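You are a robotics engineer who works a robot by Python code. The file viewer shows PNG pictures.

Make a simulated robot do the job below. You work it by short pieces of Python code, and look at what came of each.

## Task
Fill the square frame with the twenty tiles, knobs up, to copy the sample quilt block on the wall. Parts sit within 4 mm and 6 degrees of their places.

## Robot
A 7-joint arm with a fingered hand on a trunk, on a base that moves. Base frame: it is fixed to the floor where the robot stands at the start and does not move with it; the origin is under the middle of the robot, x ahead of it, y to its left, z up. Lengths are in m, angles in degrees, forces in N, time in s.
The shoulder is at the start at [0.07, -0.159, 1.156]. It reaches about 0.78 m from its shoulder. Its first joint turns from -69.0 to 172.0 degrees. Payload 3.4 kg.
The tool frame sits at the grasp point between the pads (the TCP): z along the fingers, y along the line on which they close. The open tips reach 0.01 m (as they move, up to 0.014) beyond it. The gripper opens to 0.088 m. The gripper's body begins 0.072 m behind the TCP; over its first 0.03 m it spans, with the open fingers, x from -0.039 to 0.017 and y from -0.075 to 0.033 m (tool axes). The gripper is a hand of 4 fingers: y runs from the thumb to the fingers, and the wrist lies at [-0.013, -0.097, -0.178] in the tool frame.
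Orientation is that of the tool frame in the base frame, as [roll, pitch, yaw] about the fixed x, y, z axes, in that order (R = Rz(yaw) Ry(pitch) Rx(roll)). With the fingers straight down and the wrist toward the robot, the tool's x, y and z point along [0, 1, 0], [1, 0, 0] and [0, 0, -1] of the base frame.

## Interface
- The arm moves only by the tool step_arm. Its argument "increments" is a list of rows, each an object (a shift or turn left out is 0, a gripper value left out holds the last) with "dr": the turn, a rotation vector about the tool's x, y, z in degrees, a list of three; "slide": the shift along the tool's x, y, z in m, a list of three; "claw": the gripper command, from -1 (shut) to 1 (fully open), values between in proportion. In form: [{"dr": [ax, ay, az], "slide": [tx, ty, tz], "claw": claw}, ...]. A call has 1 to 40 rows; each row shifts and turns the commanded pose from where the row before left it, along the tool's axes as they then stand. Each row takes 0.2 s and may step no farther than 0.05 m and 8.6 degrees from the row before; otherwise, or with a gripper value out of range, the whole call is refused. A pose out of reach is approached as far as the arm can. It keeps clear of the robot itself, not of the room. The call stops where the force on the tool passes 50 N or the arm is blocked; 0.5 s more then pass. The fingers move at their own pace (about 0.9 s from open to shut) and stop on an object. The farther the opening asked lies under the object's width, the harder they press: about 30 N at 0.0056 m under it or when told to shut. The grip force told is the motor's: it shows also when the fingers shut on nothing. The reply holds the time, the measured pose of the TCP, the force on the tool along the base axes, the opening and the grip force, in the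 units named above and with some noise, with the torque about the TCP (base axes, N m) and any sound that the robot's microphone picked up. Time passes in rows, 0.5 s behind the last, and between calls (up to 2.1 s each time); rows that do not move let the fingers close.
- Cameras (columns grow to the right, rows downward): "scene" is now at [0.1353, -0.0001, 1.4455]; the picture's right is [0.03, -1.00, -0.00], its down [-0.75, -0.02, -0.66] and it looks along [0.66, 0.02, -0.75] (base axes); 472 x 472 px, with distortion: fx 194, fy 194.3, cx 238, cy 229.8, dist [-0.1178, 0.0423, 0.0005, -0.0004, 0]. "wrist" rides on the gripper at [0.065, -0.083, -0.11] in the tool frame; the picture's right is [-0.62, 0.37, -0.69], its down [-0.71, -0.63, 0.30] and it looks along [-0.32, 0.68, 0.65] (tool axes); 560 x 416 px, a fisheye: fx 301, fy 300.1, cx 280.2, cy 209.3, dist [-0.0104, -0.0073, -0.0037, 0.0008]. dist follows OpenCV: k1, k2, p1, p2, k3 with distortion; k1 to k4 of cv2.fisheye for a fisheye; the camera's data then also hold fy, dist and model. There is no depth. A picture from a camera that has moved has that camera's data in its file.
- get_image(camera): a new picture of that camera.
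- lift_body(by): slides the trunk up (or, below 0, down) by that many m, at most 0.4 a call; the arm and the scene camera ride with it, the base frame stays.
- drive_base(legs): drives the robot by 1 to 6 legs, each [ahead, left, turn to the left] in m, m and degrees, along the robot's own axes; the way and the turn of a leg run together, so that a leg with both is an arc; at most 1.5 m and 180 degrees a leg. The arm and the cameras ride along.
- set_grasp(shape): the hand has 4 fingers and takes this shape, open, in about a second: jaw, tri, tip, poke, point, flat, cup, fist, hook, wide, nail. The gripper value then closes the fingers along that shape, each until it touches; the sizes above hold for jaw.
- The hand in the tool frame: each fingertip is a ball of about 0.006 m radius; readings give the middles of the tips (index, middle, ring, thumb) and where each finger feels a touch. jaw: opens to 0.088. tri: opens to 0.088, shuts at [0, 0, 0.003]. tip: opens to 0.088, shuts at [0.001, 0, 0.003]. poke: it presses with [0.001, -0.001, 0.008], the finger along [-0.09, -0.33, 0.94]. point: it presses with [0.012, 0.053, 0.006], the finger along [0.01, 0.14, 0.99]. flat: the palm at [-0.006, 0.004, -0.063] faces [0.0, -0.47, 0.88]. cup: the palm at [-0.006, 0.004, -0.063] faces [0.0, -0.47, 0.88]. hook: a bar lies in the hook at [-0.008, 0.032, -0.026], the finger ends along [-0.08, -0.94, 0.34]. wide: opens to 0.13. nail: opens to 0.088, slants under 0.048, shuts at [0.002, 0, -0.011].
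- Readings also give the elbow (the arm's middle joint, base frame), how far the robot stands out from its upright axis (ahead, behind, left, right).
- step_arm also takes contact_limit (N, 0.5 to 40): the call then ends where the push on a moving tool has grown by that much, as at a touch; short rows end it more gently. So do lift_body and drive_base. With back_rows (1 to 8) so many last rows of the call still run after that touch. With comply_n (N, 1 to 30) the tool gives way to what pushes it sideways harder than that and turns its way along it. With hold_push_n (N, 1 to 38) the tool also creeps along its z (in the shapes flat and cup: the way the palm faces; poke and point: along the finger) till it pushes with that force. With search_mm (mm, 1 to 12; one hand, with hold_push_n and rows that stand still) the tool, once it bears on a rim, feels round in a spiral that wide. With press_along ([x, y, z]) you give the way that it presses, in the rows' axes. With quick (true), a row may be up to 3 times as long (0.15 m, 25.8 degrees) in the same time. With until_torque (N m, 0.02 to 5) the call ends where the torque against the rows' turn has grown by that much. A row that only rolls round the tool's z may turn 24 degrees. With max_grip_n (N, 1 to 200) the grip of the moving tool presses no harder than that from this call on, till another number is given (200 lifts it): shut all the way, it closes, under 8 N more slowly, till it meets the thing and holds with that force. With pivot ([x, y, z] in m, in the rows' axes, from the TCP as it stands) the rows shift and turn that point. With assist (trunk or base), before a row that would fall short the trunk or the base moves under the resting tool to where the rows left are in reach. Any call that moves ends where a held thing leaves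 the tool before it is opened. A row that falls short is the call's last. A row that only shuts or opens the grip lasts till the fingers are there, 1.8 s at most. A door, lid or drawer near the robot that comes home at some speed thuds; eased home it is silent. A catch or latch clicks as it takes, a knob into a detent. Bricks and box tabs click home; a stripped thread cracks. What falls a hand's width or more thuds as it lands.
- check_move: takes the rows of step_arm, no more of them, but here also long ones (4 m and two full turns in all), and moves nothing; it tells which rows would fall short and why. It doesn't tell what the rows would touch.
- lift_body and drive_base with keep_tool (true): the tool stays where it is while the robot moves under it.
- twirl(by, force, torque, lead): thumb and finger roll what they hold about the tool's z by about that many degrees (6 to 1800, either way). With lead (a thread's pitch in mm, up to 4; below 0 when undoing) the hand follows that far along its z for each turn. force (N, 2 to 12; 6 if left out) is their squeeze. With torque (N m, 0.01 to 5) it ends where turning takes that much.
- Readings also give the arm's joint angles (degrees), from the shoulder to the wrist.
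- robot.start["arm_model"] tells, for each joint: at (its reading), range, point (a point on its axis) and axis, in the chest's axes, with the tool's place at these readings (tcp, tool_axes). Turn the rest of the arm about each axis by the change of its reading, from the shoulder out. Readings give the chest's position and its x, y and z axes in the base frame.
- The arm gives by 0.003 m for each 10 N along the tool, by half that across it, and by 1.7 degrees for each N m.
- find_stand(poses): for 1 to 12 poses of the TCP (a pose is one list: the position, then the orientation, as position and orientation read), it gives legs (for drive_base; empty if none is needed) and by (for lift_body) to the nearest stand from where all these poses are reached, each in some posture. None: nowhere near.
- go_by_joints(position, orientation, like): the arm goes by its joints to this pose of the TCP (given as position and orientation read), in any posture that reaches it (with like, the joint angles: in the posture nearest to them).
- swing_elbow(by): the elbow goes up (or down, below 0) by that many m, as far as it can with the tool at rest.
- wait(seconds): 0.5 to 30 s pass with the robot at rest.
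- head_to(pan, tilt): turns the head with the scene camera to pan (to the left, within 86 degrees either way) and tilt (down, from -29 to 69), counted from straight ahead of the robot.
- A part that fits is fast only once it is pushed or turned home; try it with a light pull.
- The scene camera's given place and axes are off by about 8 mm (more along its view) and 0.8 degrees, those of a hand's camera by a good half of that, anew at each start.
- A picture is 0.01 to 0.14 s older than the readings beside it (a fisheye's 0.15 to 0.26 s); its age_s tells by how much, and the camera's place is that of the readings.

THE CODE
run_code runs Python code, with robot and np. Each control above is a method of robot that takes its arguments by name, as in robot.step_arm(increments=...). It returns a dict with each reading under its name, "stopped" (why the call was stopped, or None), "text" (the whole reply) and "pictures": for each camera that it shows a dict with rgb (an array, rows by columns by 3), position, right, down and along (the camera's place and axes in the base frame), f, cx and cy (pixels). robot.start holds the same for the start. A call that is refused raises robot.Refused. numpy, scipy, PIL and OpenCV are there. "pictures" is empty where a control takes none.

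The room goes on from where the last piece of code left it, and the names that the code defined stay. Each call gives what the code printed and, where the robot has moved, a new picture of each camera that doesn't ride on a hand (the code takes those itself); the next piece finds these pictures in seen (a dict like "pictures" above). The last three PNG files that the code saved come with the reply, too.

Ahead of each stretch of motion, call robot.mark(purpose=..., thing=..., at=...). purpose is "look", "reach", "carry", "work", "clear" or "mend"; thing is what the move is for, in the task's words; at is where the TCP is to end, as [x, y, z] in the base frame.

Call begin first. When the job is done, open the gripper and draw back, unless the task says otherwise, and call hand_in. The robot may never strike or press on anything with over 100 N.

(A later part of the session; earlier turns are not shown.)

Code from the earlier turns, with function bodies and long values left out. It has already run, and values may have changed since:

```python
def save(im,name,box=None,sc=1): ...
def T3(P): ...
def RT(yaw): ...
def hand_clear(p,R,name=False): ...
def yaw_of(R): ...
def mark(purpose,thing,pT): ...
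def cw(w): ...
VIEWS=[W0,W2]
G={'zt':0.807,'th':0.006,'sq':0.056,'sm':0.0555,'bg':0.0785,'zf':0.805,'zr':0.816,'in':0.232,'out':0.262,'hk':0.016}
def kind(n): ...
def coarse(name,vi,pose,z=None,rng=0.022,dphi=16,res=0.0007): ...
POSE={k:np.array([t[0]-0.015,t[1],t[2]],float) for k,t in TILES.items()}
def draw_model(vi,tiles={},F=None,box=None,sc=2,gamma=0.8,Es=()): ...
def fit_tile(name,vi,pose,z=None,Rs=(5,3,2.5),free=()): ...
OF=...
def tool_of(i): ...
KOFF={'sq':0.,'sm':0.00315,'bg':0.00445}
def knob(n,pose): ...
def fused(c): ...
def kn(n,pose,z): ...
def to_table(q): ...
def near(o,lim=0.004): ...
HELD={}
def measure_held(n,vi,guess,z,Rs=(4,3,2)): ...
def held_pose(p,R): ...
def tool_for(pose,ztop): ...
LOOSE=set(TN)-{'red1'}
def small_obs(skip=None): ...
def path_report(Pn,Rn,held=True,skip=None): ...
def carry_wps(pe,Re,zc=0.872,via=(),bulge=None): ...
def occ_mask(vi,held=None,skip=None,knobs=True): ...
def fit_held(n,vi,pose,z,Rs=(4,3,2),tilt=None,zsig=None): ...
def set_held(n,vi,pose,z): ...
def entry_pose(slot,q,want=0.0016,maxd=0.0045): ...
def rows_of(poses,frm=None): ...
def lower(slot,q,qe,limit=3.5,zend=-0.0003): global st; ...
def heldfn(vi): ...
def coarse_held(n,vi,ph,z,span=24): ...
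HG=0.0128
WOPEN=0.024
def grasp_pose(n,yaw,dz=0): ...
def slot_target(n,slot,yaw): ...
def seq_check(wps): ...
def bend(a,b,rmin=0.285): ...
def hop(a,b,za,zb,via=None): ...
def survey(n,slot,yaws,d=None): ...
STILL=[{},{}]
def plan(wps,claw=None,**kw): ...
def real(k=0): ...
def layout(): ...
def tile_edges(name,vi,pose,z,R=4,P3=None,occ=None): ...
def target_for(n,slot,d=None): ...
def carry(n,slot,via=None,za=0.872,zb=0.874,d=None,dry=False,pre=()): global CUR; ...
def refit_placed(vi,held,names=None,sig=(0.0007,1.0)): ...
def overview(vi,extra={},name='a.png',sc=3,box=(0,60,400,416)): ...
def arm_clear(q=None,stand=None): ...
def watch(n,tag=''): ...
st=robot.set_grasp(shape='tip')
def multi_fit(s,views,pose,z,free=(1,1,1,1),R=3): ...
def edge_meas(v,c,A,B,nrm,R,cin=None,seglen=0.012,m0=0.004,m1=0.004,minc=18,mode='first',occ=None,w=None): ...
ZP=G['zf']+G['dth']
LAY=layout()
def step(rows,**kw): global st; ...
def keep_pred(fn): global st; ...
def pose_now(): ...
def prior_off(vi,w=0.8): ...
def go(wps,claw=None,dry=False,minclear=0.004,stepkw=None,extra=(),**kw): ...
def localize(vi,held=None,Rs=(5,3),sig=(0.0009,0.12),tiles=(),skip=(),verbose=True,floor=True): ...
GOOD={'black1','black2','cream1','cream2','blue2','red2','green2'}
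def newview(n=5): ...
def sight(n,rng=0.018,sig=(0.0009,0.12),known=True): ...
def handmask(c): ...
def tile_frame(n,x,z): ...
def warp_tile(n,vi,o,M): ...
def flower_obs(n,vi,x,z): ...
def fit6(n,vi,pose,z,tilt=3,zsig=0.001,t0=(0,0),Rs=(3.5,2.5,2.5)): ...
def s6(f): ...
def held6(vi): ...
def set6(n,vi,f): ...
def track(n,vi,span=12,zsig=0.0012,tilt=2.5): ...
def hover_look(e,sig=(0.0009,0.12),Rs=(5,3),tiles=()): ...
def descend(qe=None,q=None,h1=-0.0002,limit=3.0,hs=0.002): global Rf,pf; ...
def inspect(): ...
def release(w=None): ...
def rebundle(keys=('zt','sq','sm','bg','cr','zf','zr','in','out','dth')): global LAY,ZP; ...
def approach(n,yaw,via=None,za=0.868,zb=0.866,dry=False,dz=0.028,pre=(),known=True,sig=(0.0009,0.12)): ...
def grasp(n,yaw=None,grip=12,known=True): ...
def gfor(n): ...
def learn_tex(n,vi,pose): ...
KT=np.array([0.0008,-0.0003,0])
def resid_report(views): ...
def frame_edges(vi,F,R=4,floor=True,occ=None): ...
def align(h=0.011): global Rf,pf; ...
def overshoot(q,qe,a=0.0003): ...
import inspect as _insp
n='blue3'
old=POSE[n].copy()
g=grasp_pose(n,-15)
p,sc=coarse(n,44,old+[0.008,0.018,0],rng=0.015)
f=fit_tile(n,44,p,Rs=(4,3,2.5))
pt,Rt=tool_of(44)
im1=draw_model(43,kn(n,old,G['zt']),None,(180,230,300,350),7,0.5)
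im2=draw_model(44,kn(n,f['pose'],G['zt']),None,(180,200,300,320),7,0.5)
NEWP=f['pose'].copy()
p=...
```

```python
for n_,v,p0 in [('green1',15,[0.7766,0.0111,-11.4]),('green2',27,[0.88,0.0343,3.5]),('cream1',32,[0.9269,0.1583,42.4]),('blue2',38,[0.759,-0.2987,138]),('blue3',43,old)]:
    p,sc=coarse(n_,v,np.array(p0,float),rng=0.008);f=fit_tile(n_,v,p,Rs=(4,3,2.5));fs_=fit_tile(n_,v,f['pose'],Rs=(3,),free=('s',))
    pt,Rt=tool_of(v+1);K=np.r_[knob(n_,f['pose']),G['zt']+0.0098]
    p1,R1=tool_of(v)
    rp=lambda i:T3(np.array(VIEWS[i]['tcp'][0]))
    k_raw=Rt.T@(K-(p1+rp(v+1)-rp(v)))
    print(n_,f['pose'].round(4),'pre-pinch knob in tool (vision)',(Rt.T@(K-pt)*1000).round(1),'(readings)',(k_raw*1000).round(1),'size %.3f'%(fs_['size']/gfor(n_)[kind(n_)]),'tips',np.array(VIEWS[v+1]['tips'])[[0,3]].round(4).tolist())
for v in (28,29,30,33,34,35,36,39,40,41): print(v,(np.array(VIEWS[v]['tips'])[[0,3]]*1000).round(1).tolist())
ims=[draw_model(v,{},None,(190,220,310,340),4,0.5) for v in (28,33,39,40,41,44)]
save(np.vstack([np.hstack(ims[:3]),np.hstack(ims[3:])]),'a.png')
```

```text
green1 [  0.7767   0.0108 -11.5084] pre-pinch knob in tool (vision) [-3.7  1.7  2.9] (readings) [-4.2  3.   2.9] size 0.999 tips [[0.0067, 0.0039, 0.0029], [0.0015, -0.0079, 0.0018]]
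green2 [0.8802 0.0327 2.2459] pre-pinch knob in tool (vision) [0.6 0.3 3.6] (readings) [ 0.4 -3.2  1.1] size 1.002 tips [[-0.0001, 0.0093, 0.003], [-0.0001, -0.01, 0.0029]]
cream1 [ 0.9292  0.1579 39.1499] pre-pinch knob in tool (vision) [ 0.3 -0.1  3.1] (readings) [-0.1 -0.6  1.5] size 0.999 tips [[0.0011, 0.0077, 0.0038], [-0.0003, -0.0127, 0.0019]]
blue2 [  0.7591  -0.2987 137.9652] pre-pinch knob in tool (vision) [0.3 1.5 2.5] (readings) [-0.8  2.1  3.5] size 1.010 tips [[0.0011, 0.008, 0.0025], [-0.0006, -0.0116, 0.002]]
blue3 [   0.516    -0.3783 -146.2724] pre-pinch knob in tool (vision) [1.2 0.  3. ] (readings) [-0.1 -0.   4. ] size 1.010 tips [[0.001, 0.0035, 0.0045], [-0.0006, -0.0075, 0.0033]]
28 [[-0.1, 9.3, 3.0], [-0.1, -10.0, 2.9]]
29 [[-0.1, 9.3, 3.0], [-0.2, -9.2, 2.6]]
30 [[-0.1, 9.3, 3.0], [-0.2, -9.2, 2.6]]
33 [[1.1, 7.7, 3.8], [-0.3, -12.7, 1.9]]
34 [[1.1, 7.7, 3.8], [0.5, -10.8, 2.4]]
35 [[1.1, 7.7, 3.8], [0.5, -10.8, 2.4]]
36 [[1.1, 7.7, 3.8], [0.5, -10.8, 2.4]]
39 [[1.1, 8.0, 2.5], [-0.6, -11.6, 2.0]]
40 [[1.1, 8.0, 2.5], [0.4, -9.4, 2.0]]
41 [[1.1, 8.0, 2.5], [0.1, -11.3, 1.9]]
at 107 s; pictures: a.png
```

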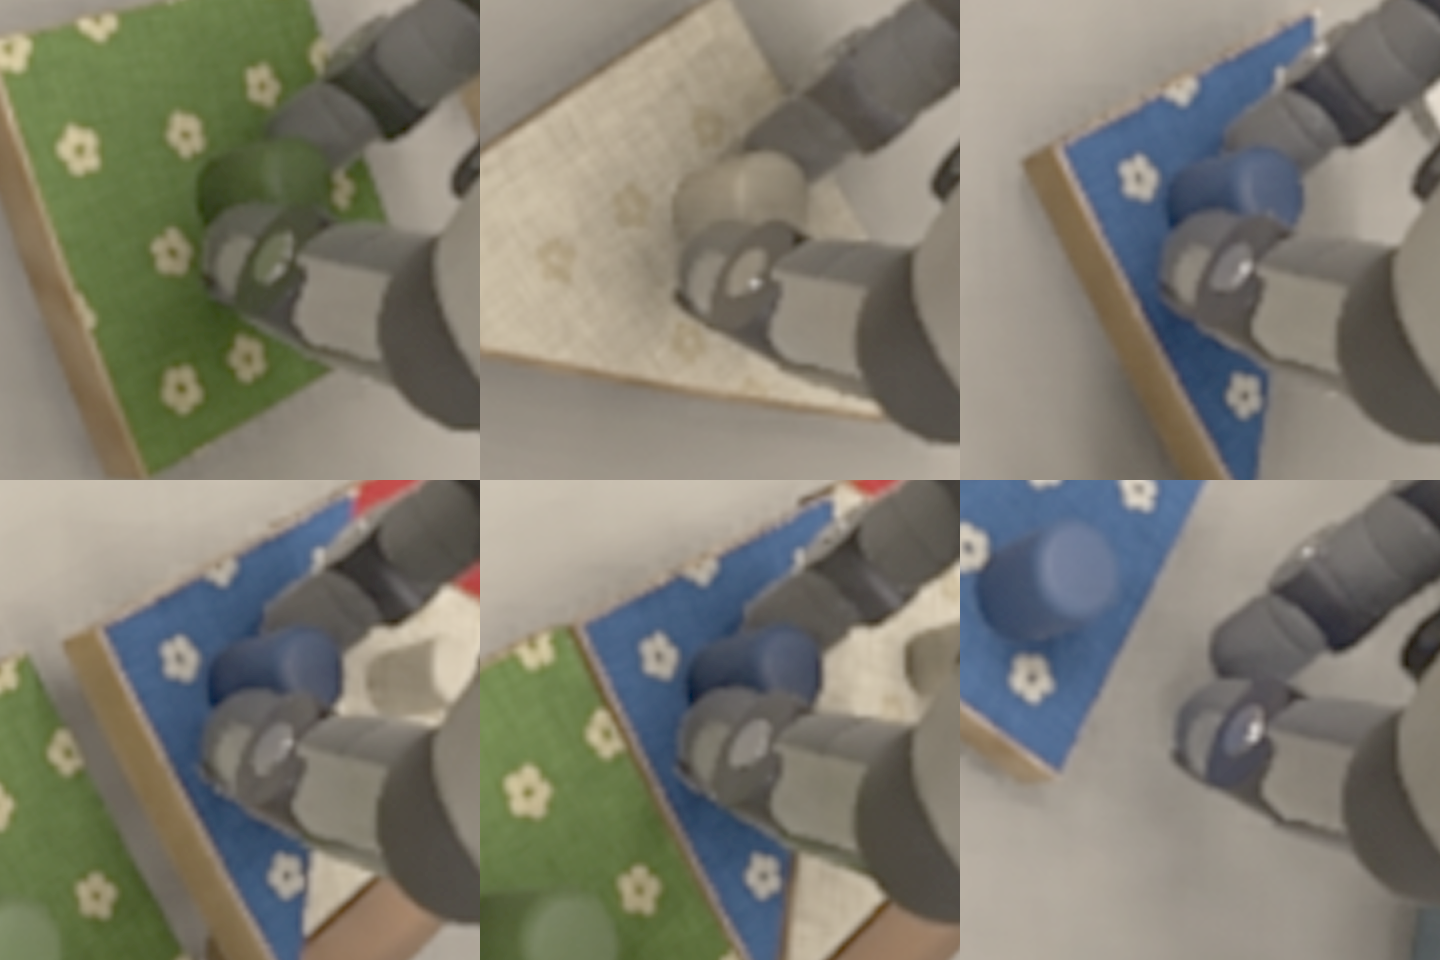

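```python
KT[:]=[0.0,-0.0005,0]
def precheck(n,known=True):
    vi=newview()
    if known: localize(vi,None,tiles=sorted((GOOD&LOOSE)-{n}),Rs=(4,3))
    p=coarse_held(n,vi,POSE[n],G['zt'],4);f=fit6(n,vi,p,G['zt'],tilt=0.01,zsig=0.0006);pt,Rt=tool_of(vi)
    k=Rt.T@(f['o']+f['M']@[KOFF[kind(n)],0,0.01]-pt);k0=Rt.T@(np.r_[knob(n,POSE[n]),G['zt']+0.01]-pt)
    print('pre-pinch knob in tool',(k*1000).round(1),'by the earlier fit',(k0*1000).round(1),s6(f))
    save(draw_model(vi,{'a':f['P'],**kn(n,f['x'][:3],f['o'][2])},None,(130,120,370,400),3,0.6),'b.png')
    return k,k0,f
def pinch(n,grip=6.5,known=True):
    step([{'claw':-1}],max_grip_n=grip)
    if st['width']<0.004 or st['stopped']: print('NOT HELD');return False
    vi=newview();LOOSE.discard(n)
    if known: localize(vi,lambda:(n,POSE[n],G['zt']),tiles=sorted(GOOD&LOOSE),Rs=(4,3))
    pt,Rt=tool_of(vi);p=coarse_held(n,vi,POSE[n],G['zt'],12);f=fit6(n,vi,p,G['zt']+0.0005,tilt=2,zsig=0.001);set6(n,vi,f)
    T=[t for t in st.get('touch',[]) if t is not None]
    print('tile moved',((f['x'][:3]-POSE[n])*[1000,1000,1]).round(1),'knob in tool',(Rt.T@(f['o']+f['M']@[KOFF[kind(n)],0,0.01]-pt)*1000).round(1),s6(f),'tips',(np.array(st['fingertips'])[[0,3]]*1000).round(1).tolist())
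    save(draw_model(vi,{'a':f['P']},None,(130,120,370,400),3,0.6),'b.png');POSE[n]=f['x'][:3]
    return len(T)>=2 and st['gripper_force']>3
n='blue3';LOOSE.add(n);POSE[n]=NEWP.copy();print('flowers',learn_tex(n,44,POSE[n]))
g=grasp_pose(n,-15);mark('mend','blue tile',g[0])
rows,Pn,Rn=plan([g],vmax=0.009,ease=(0.15,0.25))
for r in rows: r['claw']=cw(WOPEN)
print(len(rows),[np.round(np.array(r['slide'])*1000,1).tolist() for r in rows],hand_clear(*g,True))
assert robot.check_move(increments=rows).get('would fall short') is None
step(rows+STILL);k,k0,f=precheck(n)
```

```text
flowers (3, 3)
7 [[1.0, -0.3, -0.0], [3.3, -1.0, -0.0], [5.6, -1.7, -0.0], [6.6, -2.0, -0.0], [5.6, -1.7, -0.0], [3.6, -1.1, 0.0], [1.7, -0.5, 0.0]] (np.float64(0.062), np.str_('rodsR'), 16)
t 109.0 p [ 0.5121 -0.3532  0.8213] yaw -15.20 z [ 0.002 -0.    -1.   ] F [0.5, -0.2, 0.7] w 0.0258 g 0.1 q [145.6, 50.7, -58.2, 109.5, 107.0, -39.1, -156.4]  
    {'mean force': [0.01, 0.27, 0.23], "joints allow a turn about the tool's z of": [40.0, -160.0]}
view 45 vs prior [-0.2 -0.5  0.2] [-0.13 -0.   -0.  ] nF [0, 0, 19] nT 136 mad 0.13
pre-pinch knob in tool [ 0.7 -0.9  2.3] by the earlier fit [ 0.6 -0.5  3. ] dz 0.6 tilt [-0. -0.] sd [0.3 0.  0. ] edges 16/16 flowers 1 rms 0.18
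at 109 s; pictures: scene, b.png
```

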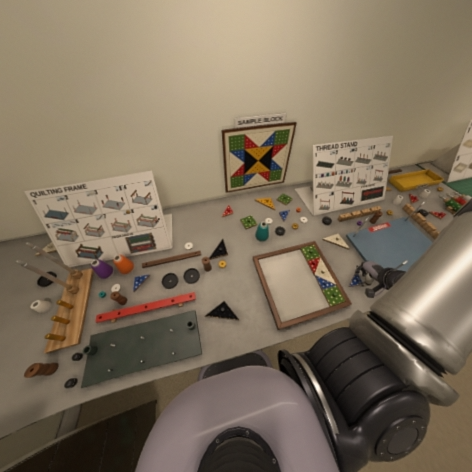

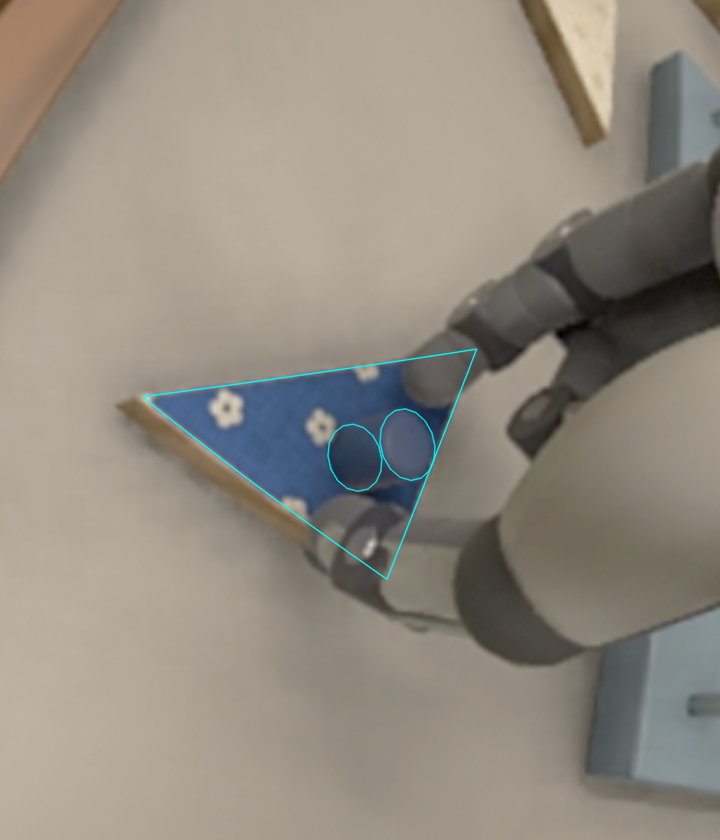

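```python
def pinch(n,grip=6.5,known=True,dx=0.0,dy=0.0):
    pre=[{'slide':[float(dx),float(dy),0]},{}] if (dx or dy) else []
    step(pre+[{'claw':-1}],max_grip_n=grip)
    if st['width']<0.004 or st['stopped']: print('NOT HELD');return False
    vi=newview();LOOSE.discard(n)
    if known: localize(vi,lambda:(n,POSE[n],G['zt']),tiles=sorted(GOOD&LOOSE),Rs=(4,3))
    pt,Rt=tool_of(vi);p=coarse_held(n,vi,POSE[n],G['zt'],12);f=fit6(n,vi,p,G['zt']+0.0005,tilt=2,zsig=0.001);set6(n,vi,f)
    T=[t for t in st.get('touch',[]) if t is not None]
    print('tile moved',((f['x'][:3]-POSE[n])*[1000,1000,1]).round(1),'knob in tool',(Rt.T@(f['o']+f['M']@[KOFF[kind(n)],0,0.01]-pt)*1000).round(1),s6(f),'tips',(np.array(st['fingertips'])[[0,3]]*1000).round(1).tolist())
    save(draw_model(vi,{'a':f['P']},None,(130,120,370,400),3,0.6),'b.png');POSE[n]=f['x'][:3]
    return len(T)>=2 and st['gripper_force']>3
ok=pinch('blue3',dx=0.0007);print(ok)
if ok: carry('blue3','blue_T',dry=True)
```

```text
t 110.8 p [ 0.5118 -0.3526  0.821 ] yaw -15.10 z [ 0.002 -0.    -1.   ] F [-0.6, 0.3, 0.3] w 0.0113 g 6.6 q [145.5, 50.8, -58.0, 109.6, 107.3, -39.0, -156.8]  
    {'mean force': [0.01, -0.01, 0.19], 'touch': [[0.0016, 0.0057, 0.0024], None, None, [-0.0002, -0.0062, 0.0015]], "joints allow a turn about the tool's z of": [40.0, -160.0]}
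view 46 vs prior [ 0.5  0.7 -0.6] [-0.08  0.02  0.02] nF [0, 0, 19] nT 139 mad 0.13
tile moved [ 0.5 -0.2  3.6] knob in tool [-1.1 -0.   1.9] dz -0.1 tilt [1.3 0.9] sd [0.8 0.6 1.3] edges 12/12 flowers 1 rms 0.07 tips [[0.7, 10.5, 3.3], [0.1, -10.7, 1.6]]
True
target [   0.077    -0.0387 -135.    ] {'wT': 0.6, 'red_R': 2.23, 'green_TR': 0.86} entry [-1.   0.9  0. ] {'wT': 1.57, 'red_R': 1.57, 'green_TR': 1.75}
([40, 37, 36, 35, 32, 22, 18, 18, 17, 20, 11], np.float64(7.4))
rows 10 clear (np.float64(0.063), np.str_('rodsR'), 16) short None
at 111 s; pictures: scene, b.png
```

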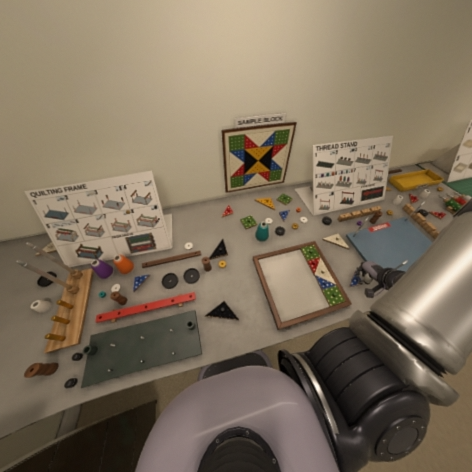

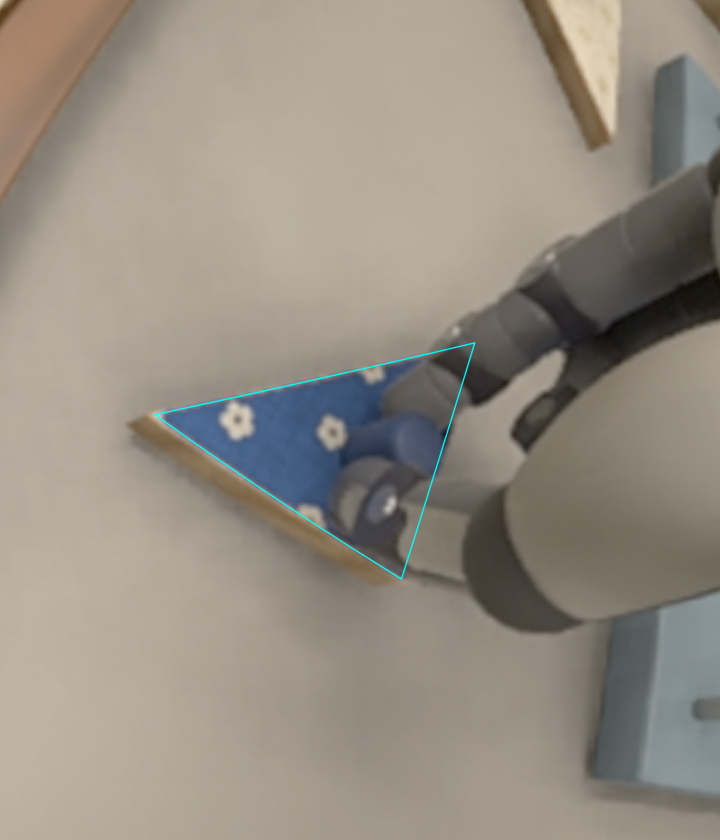

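```python
f=carry('blue3','blue_T');print(arm_clear(),(np.array(st['fingertips'])[[0,3]]*1000).round(1).tolist())
```

```text
target [   0.077    -0.0387 -135.    ] {'wT': 0.6, 'red_R': 2.23, 'green_TR': 0.86} entry [-1.   0.9  0. ] {'wT': 1.57, 'red_R': 1.57, 'green_TR': 1.75}
t 113.4 p [ 0.6488 -0.1871  0.8477] yaw -9.98 z [ 0.016 -0.021 -1.   ] F [-0.2, 0.2, -0.4] w 0.0103 g 6.9 q [125.3, 7.9, -33.0, 125.6, 141.8, -46.1, -150.1]  
    {'mean force': [-0.22, 0.16, 0.11], 'touch': [[0.0008, 0.0058, 0.003], None, None, [-0.0001, -0.0061, 0.0013]], "joints allow a turn about the tool's z of": [20.0, -200.0]}
view 47 vs prior [ 0.3 -0.2  0.7] [ 0.13 -0.01 -0.08] nF [12, 0, 19] nT 52 mad 0.09
in hand: shift [ 0.7 -0.2 -0.4] tilt change [-1.1 -0.6] dz 0.4 tilt [-0.8 -0.6] sd [1.1 1.3 2. ] edges 11/11 flowers 1 rms 0.04 height 14.6
refit {'red_R': ([-0.1, 0.0, -0.1], 27, 27), 'green_TR': ([-0.2, 0.0, 0.0], 7, 7), 'cream_R': ([0.7, -0.1, -0.2], 19, 19)}
target [   0.077    -0.0387 -135.    ] {'wT': 0.6, 'red_R': 2.25, 'green_TR': 0.88} entry [-1.   0.9  0. ] {'wT': 1.56, 'red_R': 1.57, 'green_TR': 1.75}
('elbow', array([ 0.56 , -0.059,  1.294]), 'fore 0.227 teal', 'upper 0.385') [[0.7, 10.5, 3.3], [0.1, -10.7, 1.6]]
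at 113 s; pictures: scene, a.png
```

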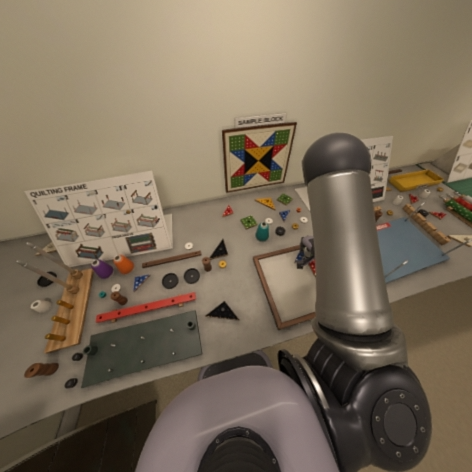

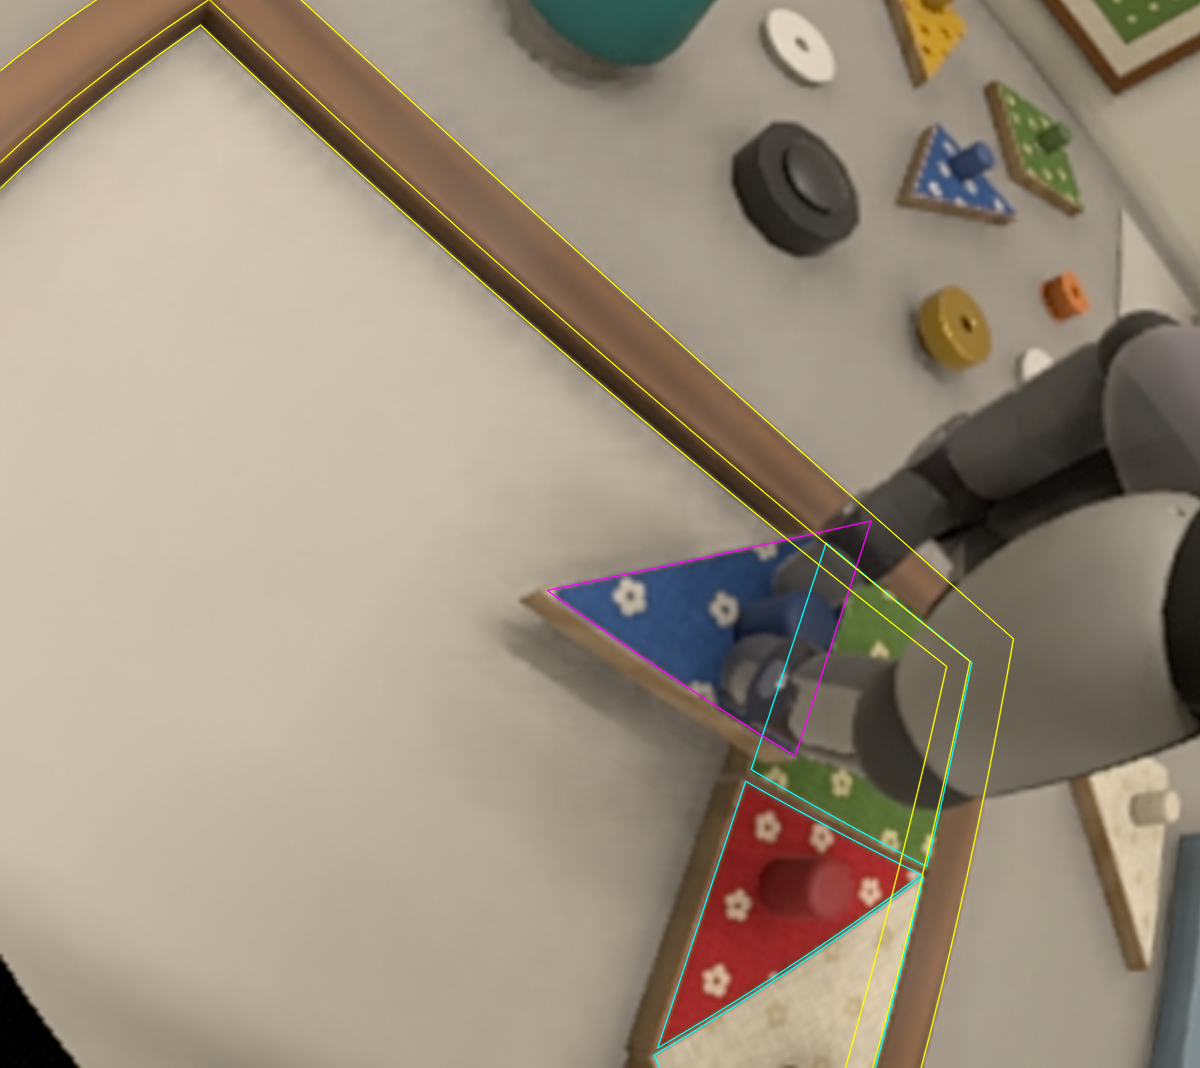

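```python
CUR['qe']=entry_pose('blue_T',CUR['q'],want=0.0024);print((CUR['qe']-CUR['q'])*1000)
f=descend(q=overshoot(CUR['q'],CUR['qe']))
```

```text
[-1.7321  1.6387  0.    ]
t 115.7 p [ 0.6488 -0.1893  0.8341] yaw -9.10 z [ 0.01  -0.003 -1.   ] F [0.3, 0.2, 0.6] w 0.0106 g 6.6 q [122.6, 9.5, -32.4, 123.4, 140.9, -46.9, -150.0]  
    {'mean force': [-0.04, -0.18, -0.05], 'touch': [[0.0015, 0.007, 0.0028], None, None, [0.0005, -0.0047, 0.0023]], "joints allow a turn about the tool's z of": [20.0, -200.0]}
view 48 vs prior [-0.9 -0.1  0.5] [-0.01  0.03  0.07] nF [12, 0, 20] nT 49 mad 0.05
in hand: shift [ 0.3  0.1 -1.1] tilt change [1.2 0.2] dz 0.0 tilt [1.2 0.2] sd [1.  0.7 1.5] edges 12/12 flowers 1 rms 0.05 height 0.5
tool err [-0.9 -0.3  0.6] corner heights [ 0.1 -0.1  1.3] ERR [-0.41 -0.25 -0.99] {'wT': 1.34, 'red_R': 1.52, 'green_TR': 0.03}
at 116 s; pictures: scene, b.png
```

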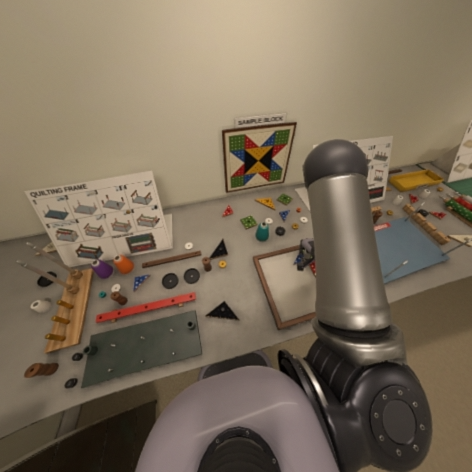

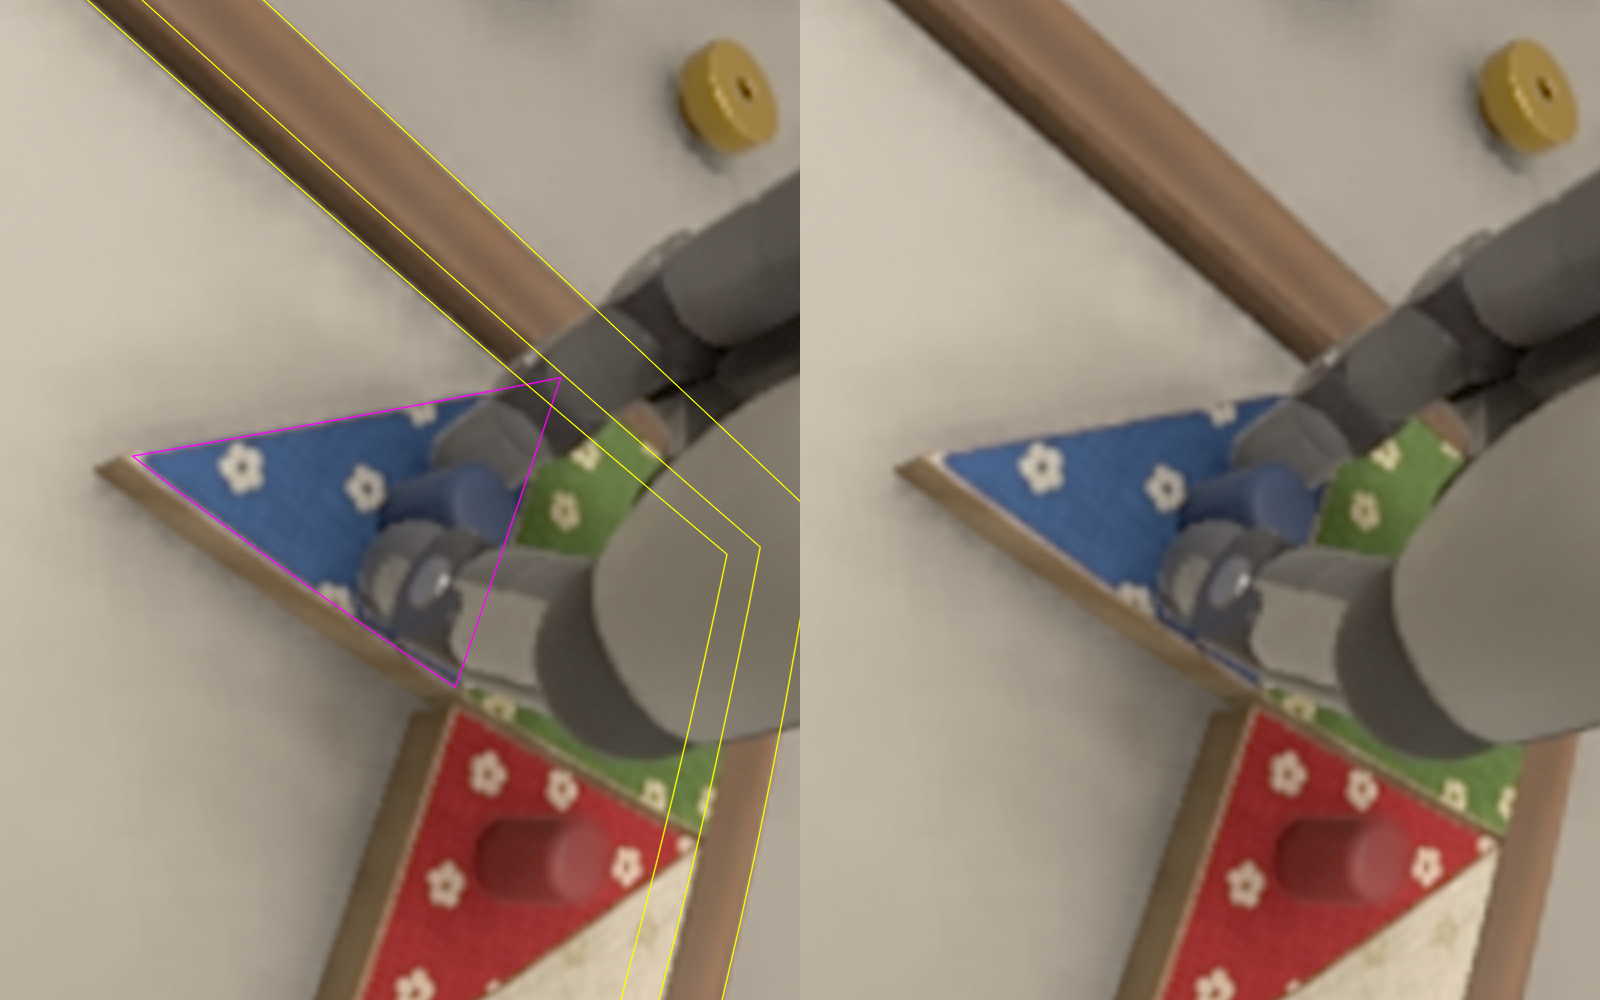

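```python
f=release()
survey('green3','green_TL',[-80,-60,-50,-40,-30])
survey('cream2','cream_L',[-45,-35,-25])
survey('blue1','blue_L',[-15,0,15,30])
```

```text
t 117.3 p [ 0.6489 -0.1892  0.8339] yaw -9.10 z [ 0.01  -0.003 -1.   ] F [0.0, -0.1, 0.5] w 0.0255 g 0.2 q [122.5, 9.5, -32.4, 123.4, 140.9, -46.9, -150.0]  
    {'mean force': [-0.01, 0.06, 0.16], "joints allow a turn about the tool's z of": [20.0, -200.0]}
view 49 vs prior [ 0.4  0.3 -0.5] [ 0.01 -0.02  0.05] nF [12, 0, 19] nT 39 mad 0.04
released ERR [ 0.    0.18 -1.28] 14 / 14 flat? dz 0.4 tilt [1.  0.3] sd [0.8 0.6 0.9] edges 14/14 flowers 1 rms 0.08 {'wT': 1.02, 'red_R': 1.84, 'green_TR': 0.27} refit {'red_R': ([0.0, 0.0, 0.1], 19, 19), 'cream_R': ([0.0, 0.0, -0.1], 20, 20)}
green3 green_TL turn -11
   -80 (np.float64(0.046), np.str_('teal')) (29, np.float64(0.119), np.float64(0.553)) (30, np.float64(0.18), np.float64(0.359)) None
   -60 (np.float64(0.047), np.str_('teal')) (31, np.float64(0.101), np.float64(0.524)) (22, np.float64(0.176), np.float64(0.328)) None
   -50 (np.float64(0.04), np.str_('teal')) (29, np.float64(0.092), np.float64(0.512)) (19, np.float64(0.171), np.float64(0.315)) row 6 (row 6: the arm would meet the robot's body; short by 0.085 m and 4.0 degrees; another posture of the ar
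   -40 (np.float64(0.032), np.str_('teal')) (27, np.float64(0.083), np.float64(0.502)) (16, np.float64(0.164), np.float64(0.303)) row 6 (row 6: the arm would meet the robot's body; short by 0.14 m and 6.0 degrees; another posture of the arm
   -30 (np.float64(0.026), np.str_('teal')) (23, np.float64(0.075), np.float64(0.494)) (14, np.float64(0.156), np.float64(0.293)) row 6, 7 (row 6: the arm would meet the robot's body; short by 0.143 m and 7.0 degrees; another posture of the
cream2 cream_L turn -49
   -45 (np.float64(0.016), np.str_('rodsR')) (36, np.float64(0.117), np.float64(0.457)) (13, np.float64(0.145), np.float64(0.288)) row 6, 7, 8 (row 6: the arm would meet the robot's body; short by 0.079 m and 11.0 degrees; another posture of
   -35 (np.float64(0.025), np.str_('rodsR')) (33, np.float64(0.111), np.float64(0.462)) (9, np.float64(0.13), np.float64(0.273)) row 6, 7, 8 (row 6: the arm would meet the robot's body; short by 0.065 m and 9.0 degrees; another posture of 
   -25 (np.float64(0.031), np.str_('rodsR')) (33, np.float64(0.103), np.float64(0.469)) (6, np.float64(0.117), np.float64(0.259)) row 6, 7, 8 (row 6: the arm would meet the robot's body; short by 0.047 m and 7.0 degrees; another posture of 
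blue1 blue_L turn -91
   -15 (np.float64(0.032), np.str_('teal')) (33, np.float64(0.106), np.float64(0.529)) (25, np.float64(0.175), np.float64(0.34)) None
   0 (np.float64(0.041), np.str_('teal')) (38, np.float64(0.124), np.float64(0.539)) (19, np.float64(0.176), np.float64(0.317)) None
   15 (np.float64(0.059), np.str_('teal')) (39, np.float64(0.112), np.float64(0.555)) (14, np.float64(0.164), np.float64(0.295)) None
   30 (np.float64(0.067), np.str_('boardR')) None (10, np.float64(0.148), np.float64(0.275)) row 4 (row 4: the arm is stretched; short by 0.006 m and 0.0 degrees; another posture of the arm reaches the l
at 117 s; pictures: scene, a.png
```

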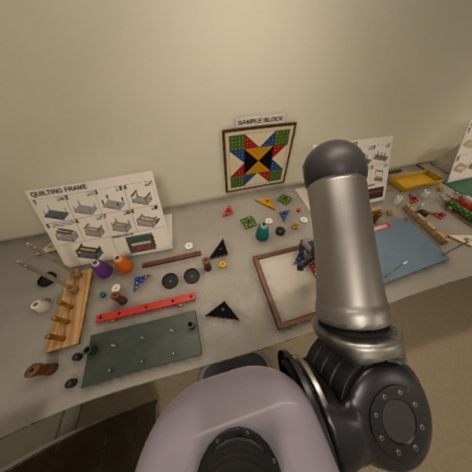

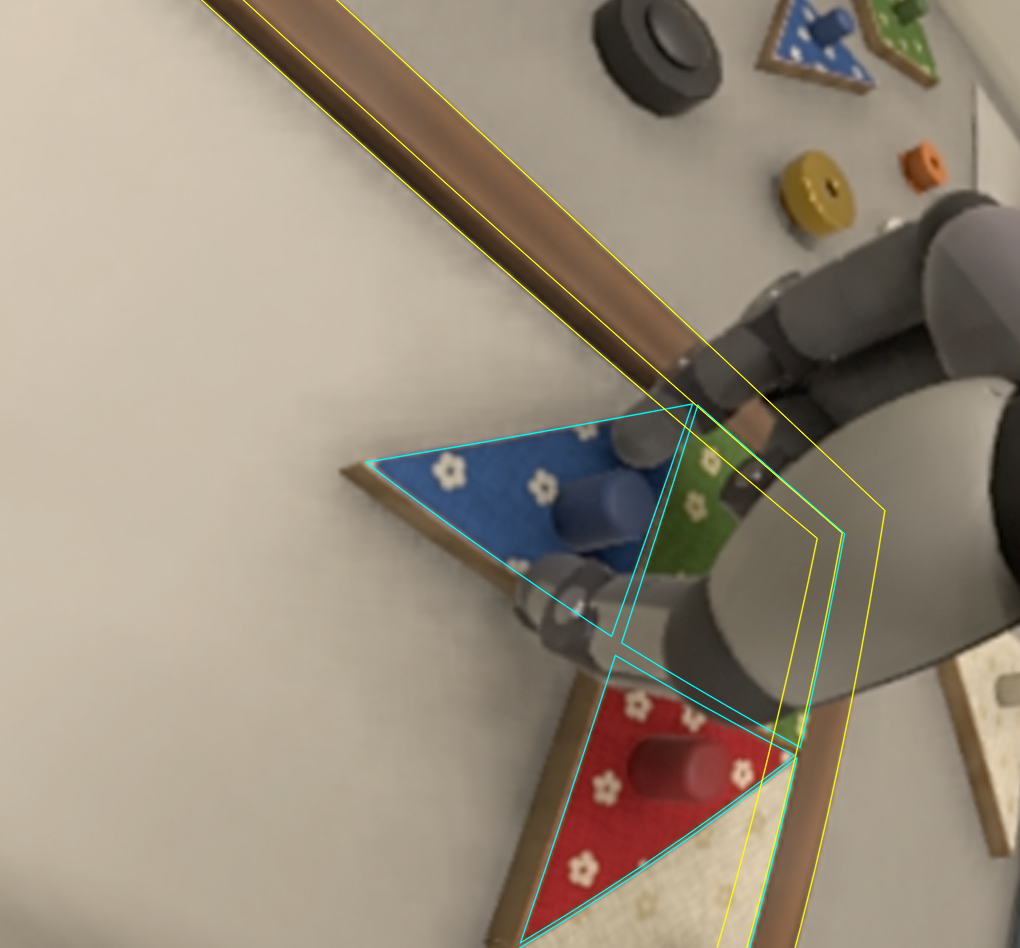

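```python
def down_to(n,yaw=None,known=True):
    yaw=yaw_of(pose_now()[1]) if yaw is None else yaw;g=grasp_pose(n,yaw)
    rows,Pn,Rn=plan([g],vmax=0.012,ease=(0.5,0.2));assert robot.check_move(increments=rows).get('would fall short') is None
    assert hand_clear(*g)>0.003,hand_clear(*g,True)
    step(rows+STILL);return precheck(n,known)
def grasp(n,yaw=None,grip=6.5,known=True):
    k,k0,f=down_to(n,yaw,known);kx=0.5*(k[0]+k0[0])
    if abs(k[0]-k0[0])>0.0012 or abs(kx)>0.003 or abs(k[1])>0.003: print('CHECK FIRST');return False
    return pinch(n,grip,known,dx=(kx-0.0001) if abs(kx-0.0001)>0.0006 else 0)
print(STILL)
n='green3'
for y in (-62,-70,-80):
    approach(n,y,via=[(0.77,-0.12,0.925),(0.83,-0.085,0.925)],dry=True)
    g=grasp_pose(n,y);h=grasp_pose(n,y,0.028);T=to_table(LAY['green_TL']);e=(np.r_[T[:2],ZP+HG],RT(y-11))
    w=hop(pose_now(),h,0.868,0.866,[(0.77,-0.12,0.925),(0.83,-0.085,0.925)])+[g]+hop(g,e,0.872,0.872,[(0.78,0.01,0.876)])
    print(y,seq_check(w))
```

```text
[{}, {}]
([16, 13, 20, 36, 62, 55, 36, 27, 25, 42, 63, 75, 75], np.float64(12.3))
rows 12 clear (np.float64(0.031), np.str_('teal'), 1) short None
-62 None
([16, 13, 20, 36, 62, 56, 37, 27, 26, 44, 64, 72, 73], np.float64(12.3))
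rows 12 clear (np.float64(0.03), np.str_('teal'), 1) short None
-70 None
([16, 13, 20, 34, 59, 64, 44, 30, 29, 31, 50, 62, 69, 69], np.float64(12.4))
rows 13 clear (np.float64(0.029), np.str_('teal'), 1) short None
-80 None
at 117 s; pictures: scene
```

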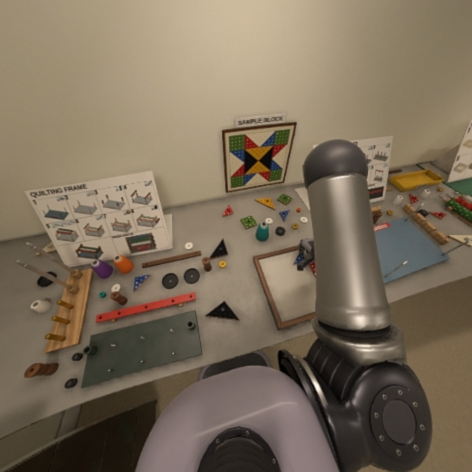

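```python
f=approach('green3',-68,via=[(0.77,-0.12,0.927),(0.835,-0.083,0.927)])
```

```text
t 120.9 p [ 0.8791 -0.062   0.8492] yaw -68.00 z [-0.002 -0.001 -1.   ] F [0.0, -1.1, -0.6] w 0.0255 g 0.0 q [106.2, -6.0, -3.1, 58.7, 134.4, 45.6, -74.6]  
    {'mean force': [0.38, -0.06, 0.06], "joints allow a turn about the tool's z of": [20.0, -70.0]}
('elbow', array([0.596, 0.022, 1.204]), 'fore 0.130 teal', 'upper 0.319')
view 50 vs prior [ 0.5 -0.2  0.2] [-0.03  0.02 -0.03] nF [0, 4, 0] nT 29 mad 0.06
seen green3 [ 0.8804 -0.0578  9.9173] moved [-0.7  0.4 -0.2] score 0.78 26 / 27 4 size ratio 1.005
flowers (5, 5)
at 121 s; pictures: scene, a.png
```

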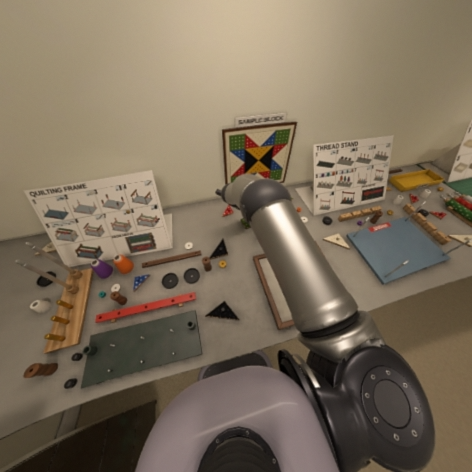

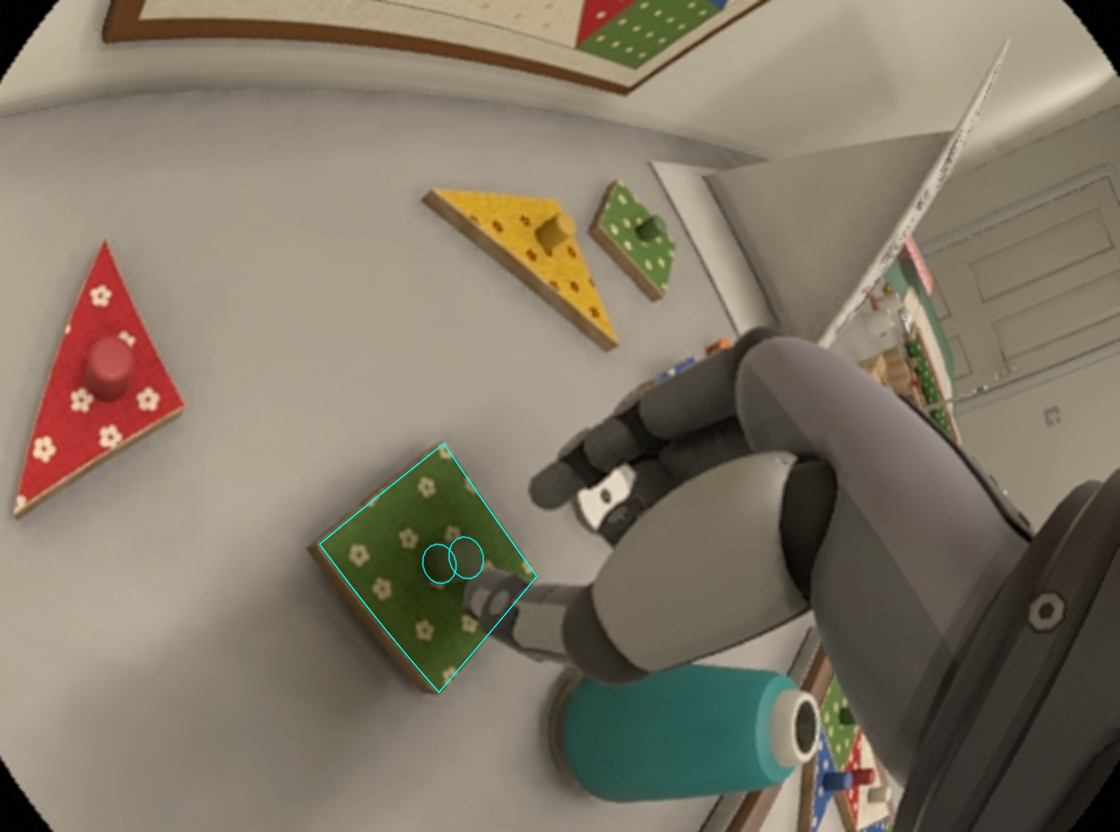

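```python
ok=grasp('green3');print(ok)
if ok: carry('green3','green_TL',via=[(0.78,0.008,0.876)],dry=True)
```

```text
t 122.4 p [ 0.8786 -0.0606  0.8217] yaw -67.90 z [ 0.001 -0.002 -1.   ] F [0.2, 0.1, 0.2] w 0.0255 g 0.1 q [101.6, -5.9, -3.3, 55.5, 133.3, 44.9, -72.9]  
    {'mean force': [0.07, 0.07, -0.04], "joints allow a turn about the tool's z of": [20.0, -130.0]}
view 51 vs prior [-0.3  0.1  0.3] [-0.02  0.07 -0.03] nF [0, 3, 0] nT 28 mad 0.05
pre-pinch knob in tool [ 0.7 -0.6  3.4] by the earlier fit [ 0.5 -0.6  3.3] dz -0.1 tilt [ 0. -0.] sd [0.2 0.  0. ] edges 22/22 flowers 4 rms 0.09
t 124.0 p [ 0.8786 -0.0607  0.8219] yaw -67.90 z [ 0.001 -0.002 -1.   ] F [-0.5, 0.2, 0.3] w 0.0066 g 2.7 q [101.6, -5.9, -3.3, 55.5, 133.3, 44.9, -72.9]  
    {'mean force': [0.03, 0.1, 0.16], 'touch': [[0.0014, 0.0043, 0.0038], None, None, [0.0006, -0.0081, 0.0021]], "joints allow a turn about the tool's z of": [20.0, -130.0]}
view 52 vs prior [-0.3 -0.3 -0.5] [ 0.01  0.02 -0.03] nF [0, 3, 0] nT 28 mad 0.04
tile moved [1.1 1.4 3.2] knob in tool [ 2.6 -1.9  2.2] dz 0.1 tilt [0.6 0.2] sd [0.2 0.3 0.3] edges 26/26 flowers 5 rms 0.07 tips [[1.0, 6.8, 3.6], [-0.1, -11.2, 2.2]]
False
at 124 s; pictures: scene, b.png
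```

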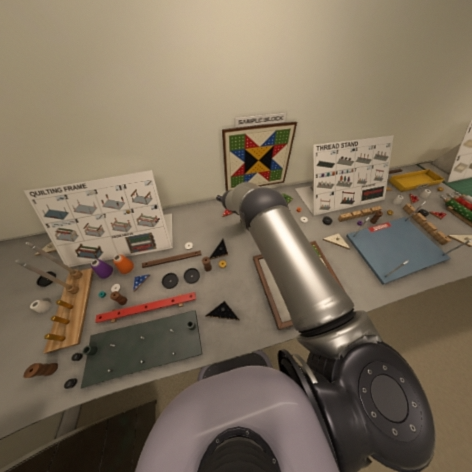

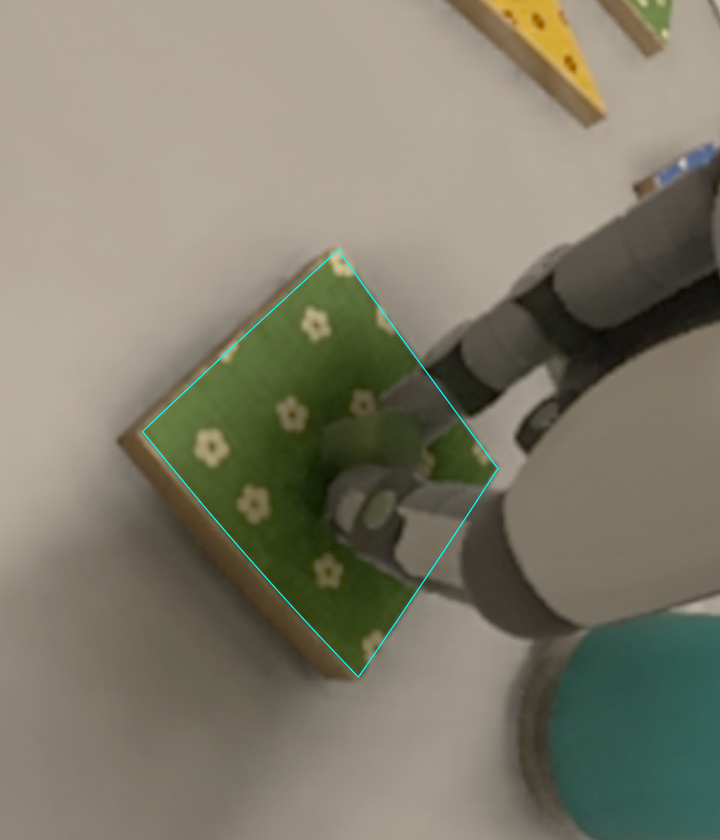

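```python
KT[:]=[-0.0005,-0.0008,0]
n='green3';HELD.clear();LOOSE.add(n);mark('mend','green tile',grasp_pose(n,-68)[0])
p0,R0_=pose_now();d=R0_.T@(grasp_pose(n,-68)[0]-p0);d[2]=0;print(d*1000)
step([{'claw':cw(0.021)},{'slide':(d/2).tolist()},{'slide':(d/2).tolist()}]+STILL)
k,k0,f=precheck(n)
```

```text
[ 3.1355 -1.131   0.    ]
t 126.0 p [ 0.8821 -0.0579  0.8221] yaw -68.00 z [-0.002 -0.001 -1.   ] F [0.5, 0.8, 0.2] w 0.0202 g 0.1 q [100.9, -5.9, -2.9, 53.8, 133.4, 45.8, -73.5]  
    {'mean force': [0.05, 0.07, 0.17], "joints allow a turn about the tool's z of": [20.0, -130.0]}
view 53 vs prior [ 0.6  0.2 -0.7] [ 0.06 -0.08  0.01] nF [0, 3, 0] nT 29 mad 0.05
pre-pinch knob in tool [-0.8 -1.1  2.7] by the earlier fit [-1.1 -1.1  2.3] dz -0.4 tilt [ 0. -0.] sd [0.2 0.  0. ] edges 22/22 flowers 4 rms 0.11
at 126 s; pictures: scene, b.png
```

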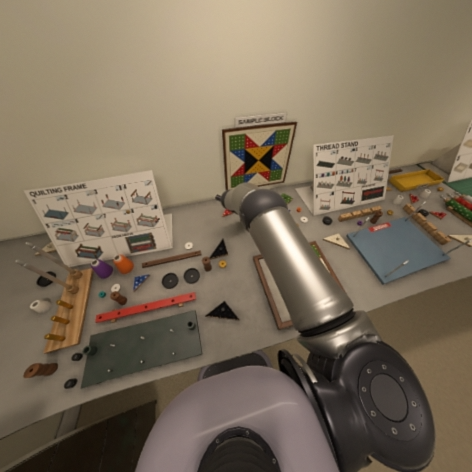

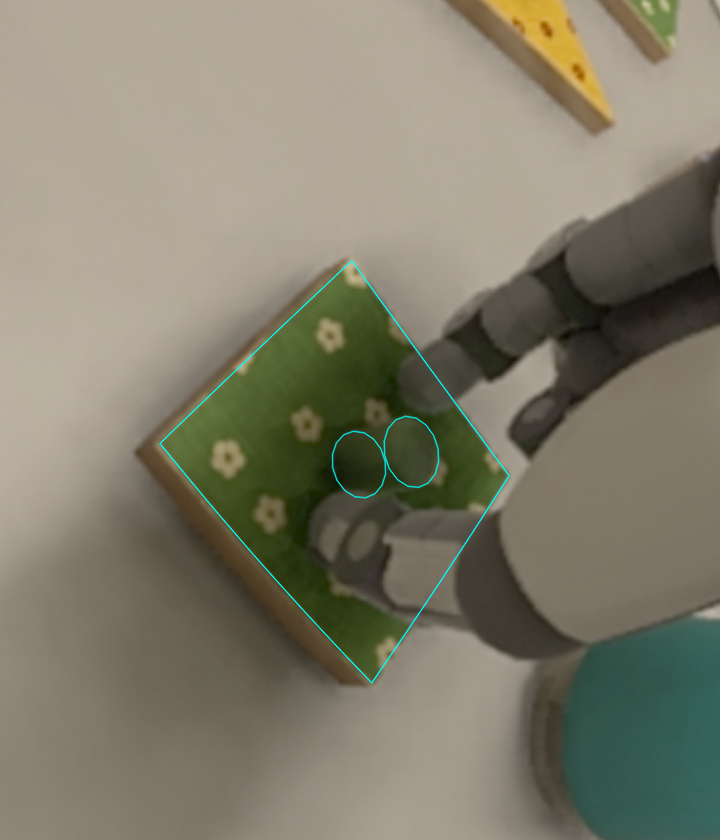

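```python
ok=pinch('green3');print(ok)
if ok: carry('green3','green_TL',via=[(0.78,0.008,0.876)],dry=True)
```

```text
t 127.5 p [ 0.8822 -0.0576  0.8221] yaw -67.90 z [-0.002 -0.001 -1.   ] F [-0.2, 0.8, 0.5] w 0.0087 g 6.9 q [100.9, -5.9, -2.9, 53.8, 133.4, 45.8, -73.5]  
    {'mean force': [-0.07, 0.12, -0.12], 'touch': [[0.0007, 0.0034, 0.0032], None, None, [0.0, -0.0068, 0.0018]], "joints allow a turn about the tool's z of": [20.0, -130.0]}
view 54 vs prior [-0.1  0.7  0.3] [ 0.    0.06 -0.02] nF [0, 3, 0] nT 29 mad 0.05
tile moved [0.4 0.9 3.2] knob in tool [-0.5 -1.2  2. ] dz 0.3 tilt [ 0.7 -0.8] sd [0.2 0.3 0.3] edges 24/24 flowers 5 rms 0.09 tips [[1.1, 8.0, 3.2], [0.2, -12.6, 1.6]]
True
target [0.0859 0.0859 0.    ] {'wT': 0.6, 'wL': 0.6} entry [-1. -1.  0.] {'wT': 1.57, 'wL': 1.57}
([46, 47, 50, 39, 22, 28, 38, 31, 34, 32, 24, 12], np.float64(7.5))
rows 11 clear (np.float64(0.021), np.str_('teal'), 9) short None
at 127 s; pictures: scene, b.png
```

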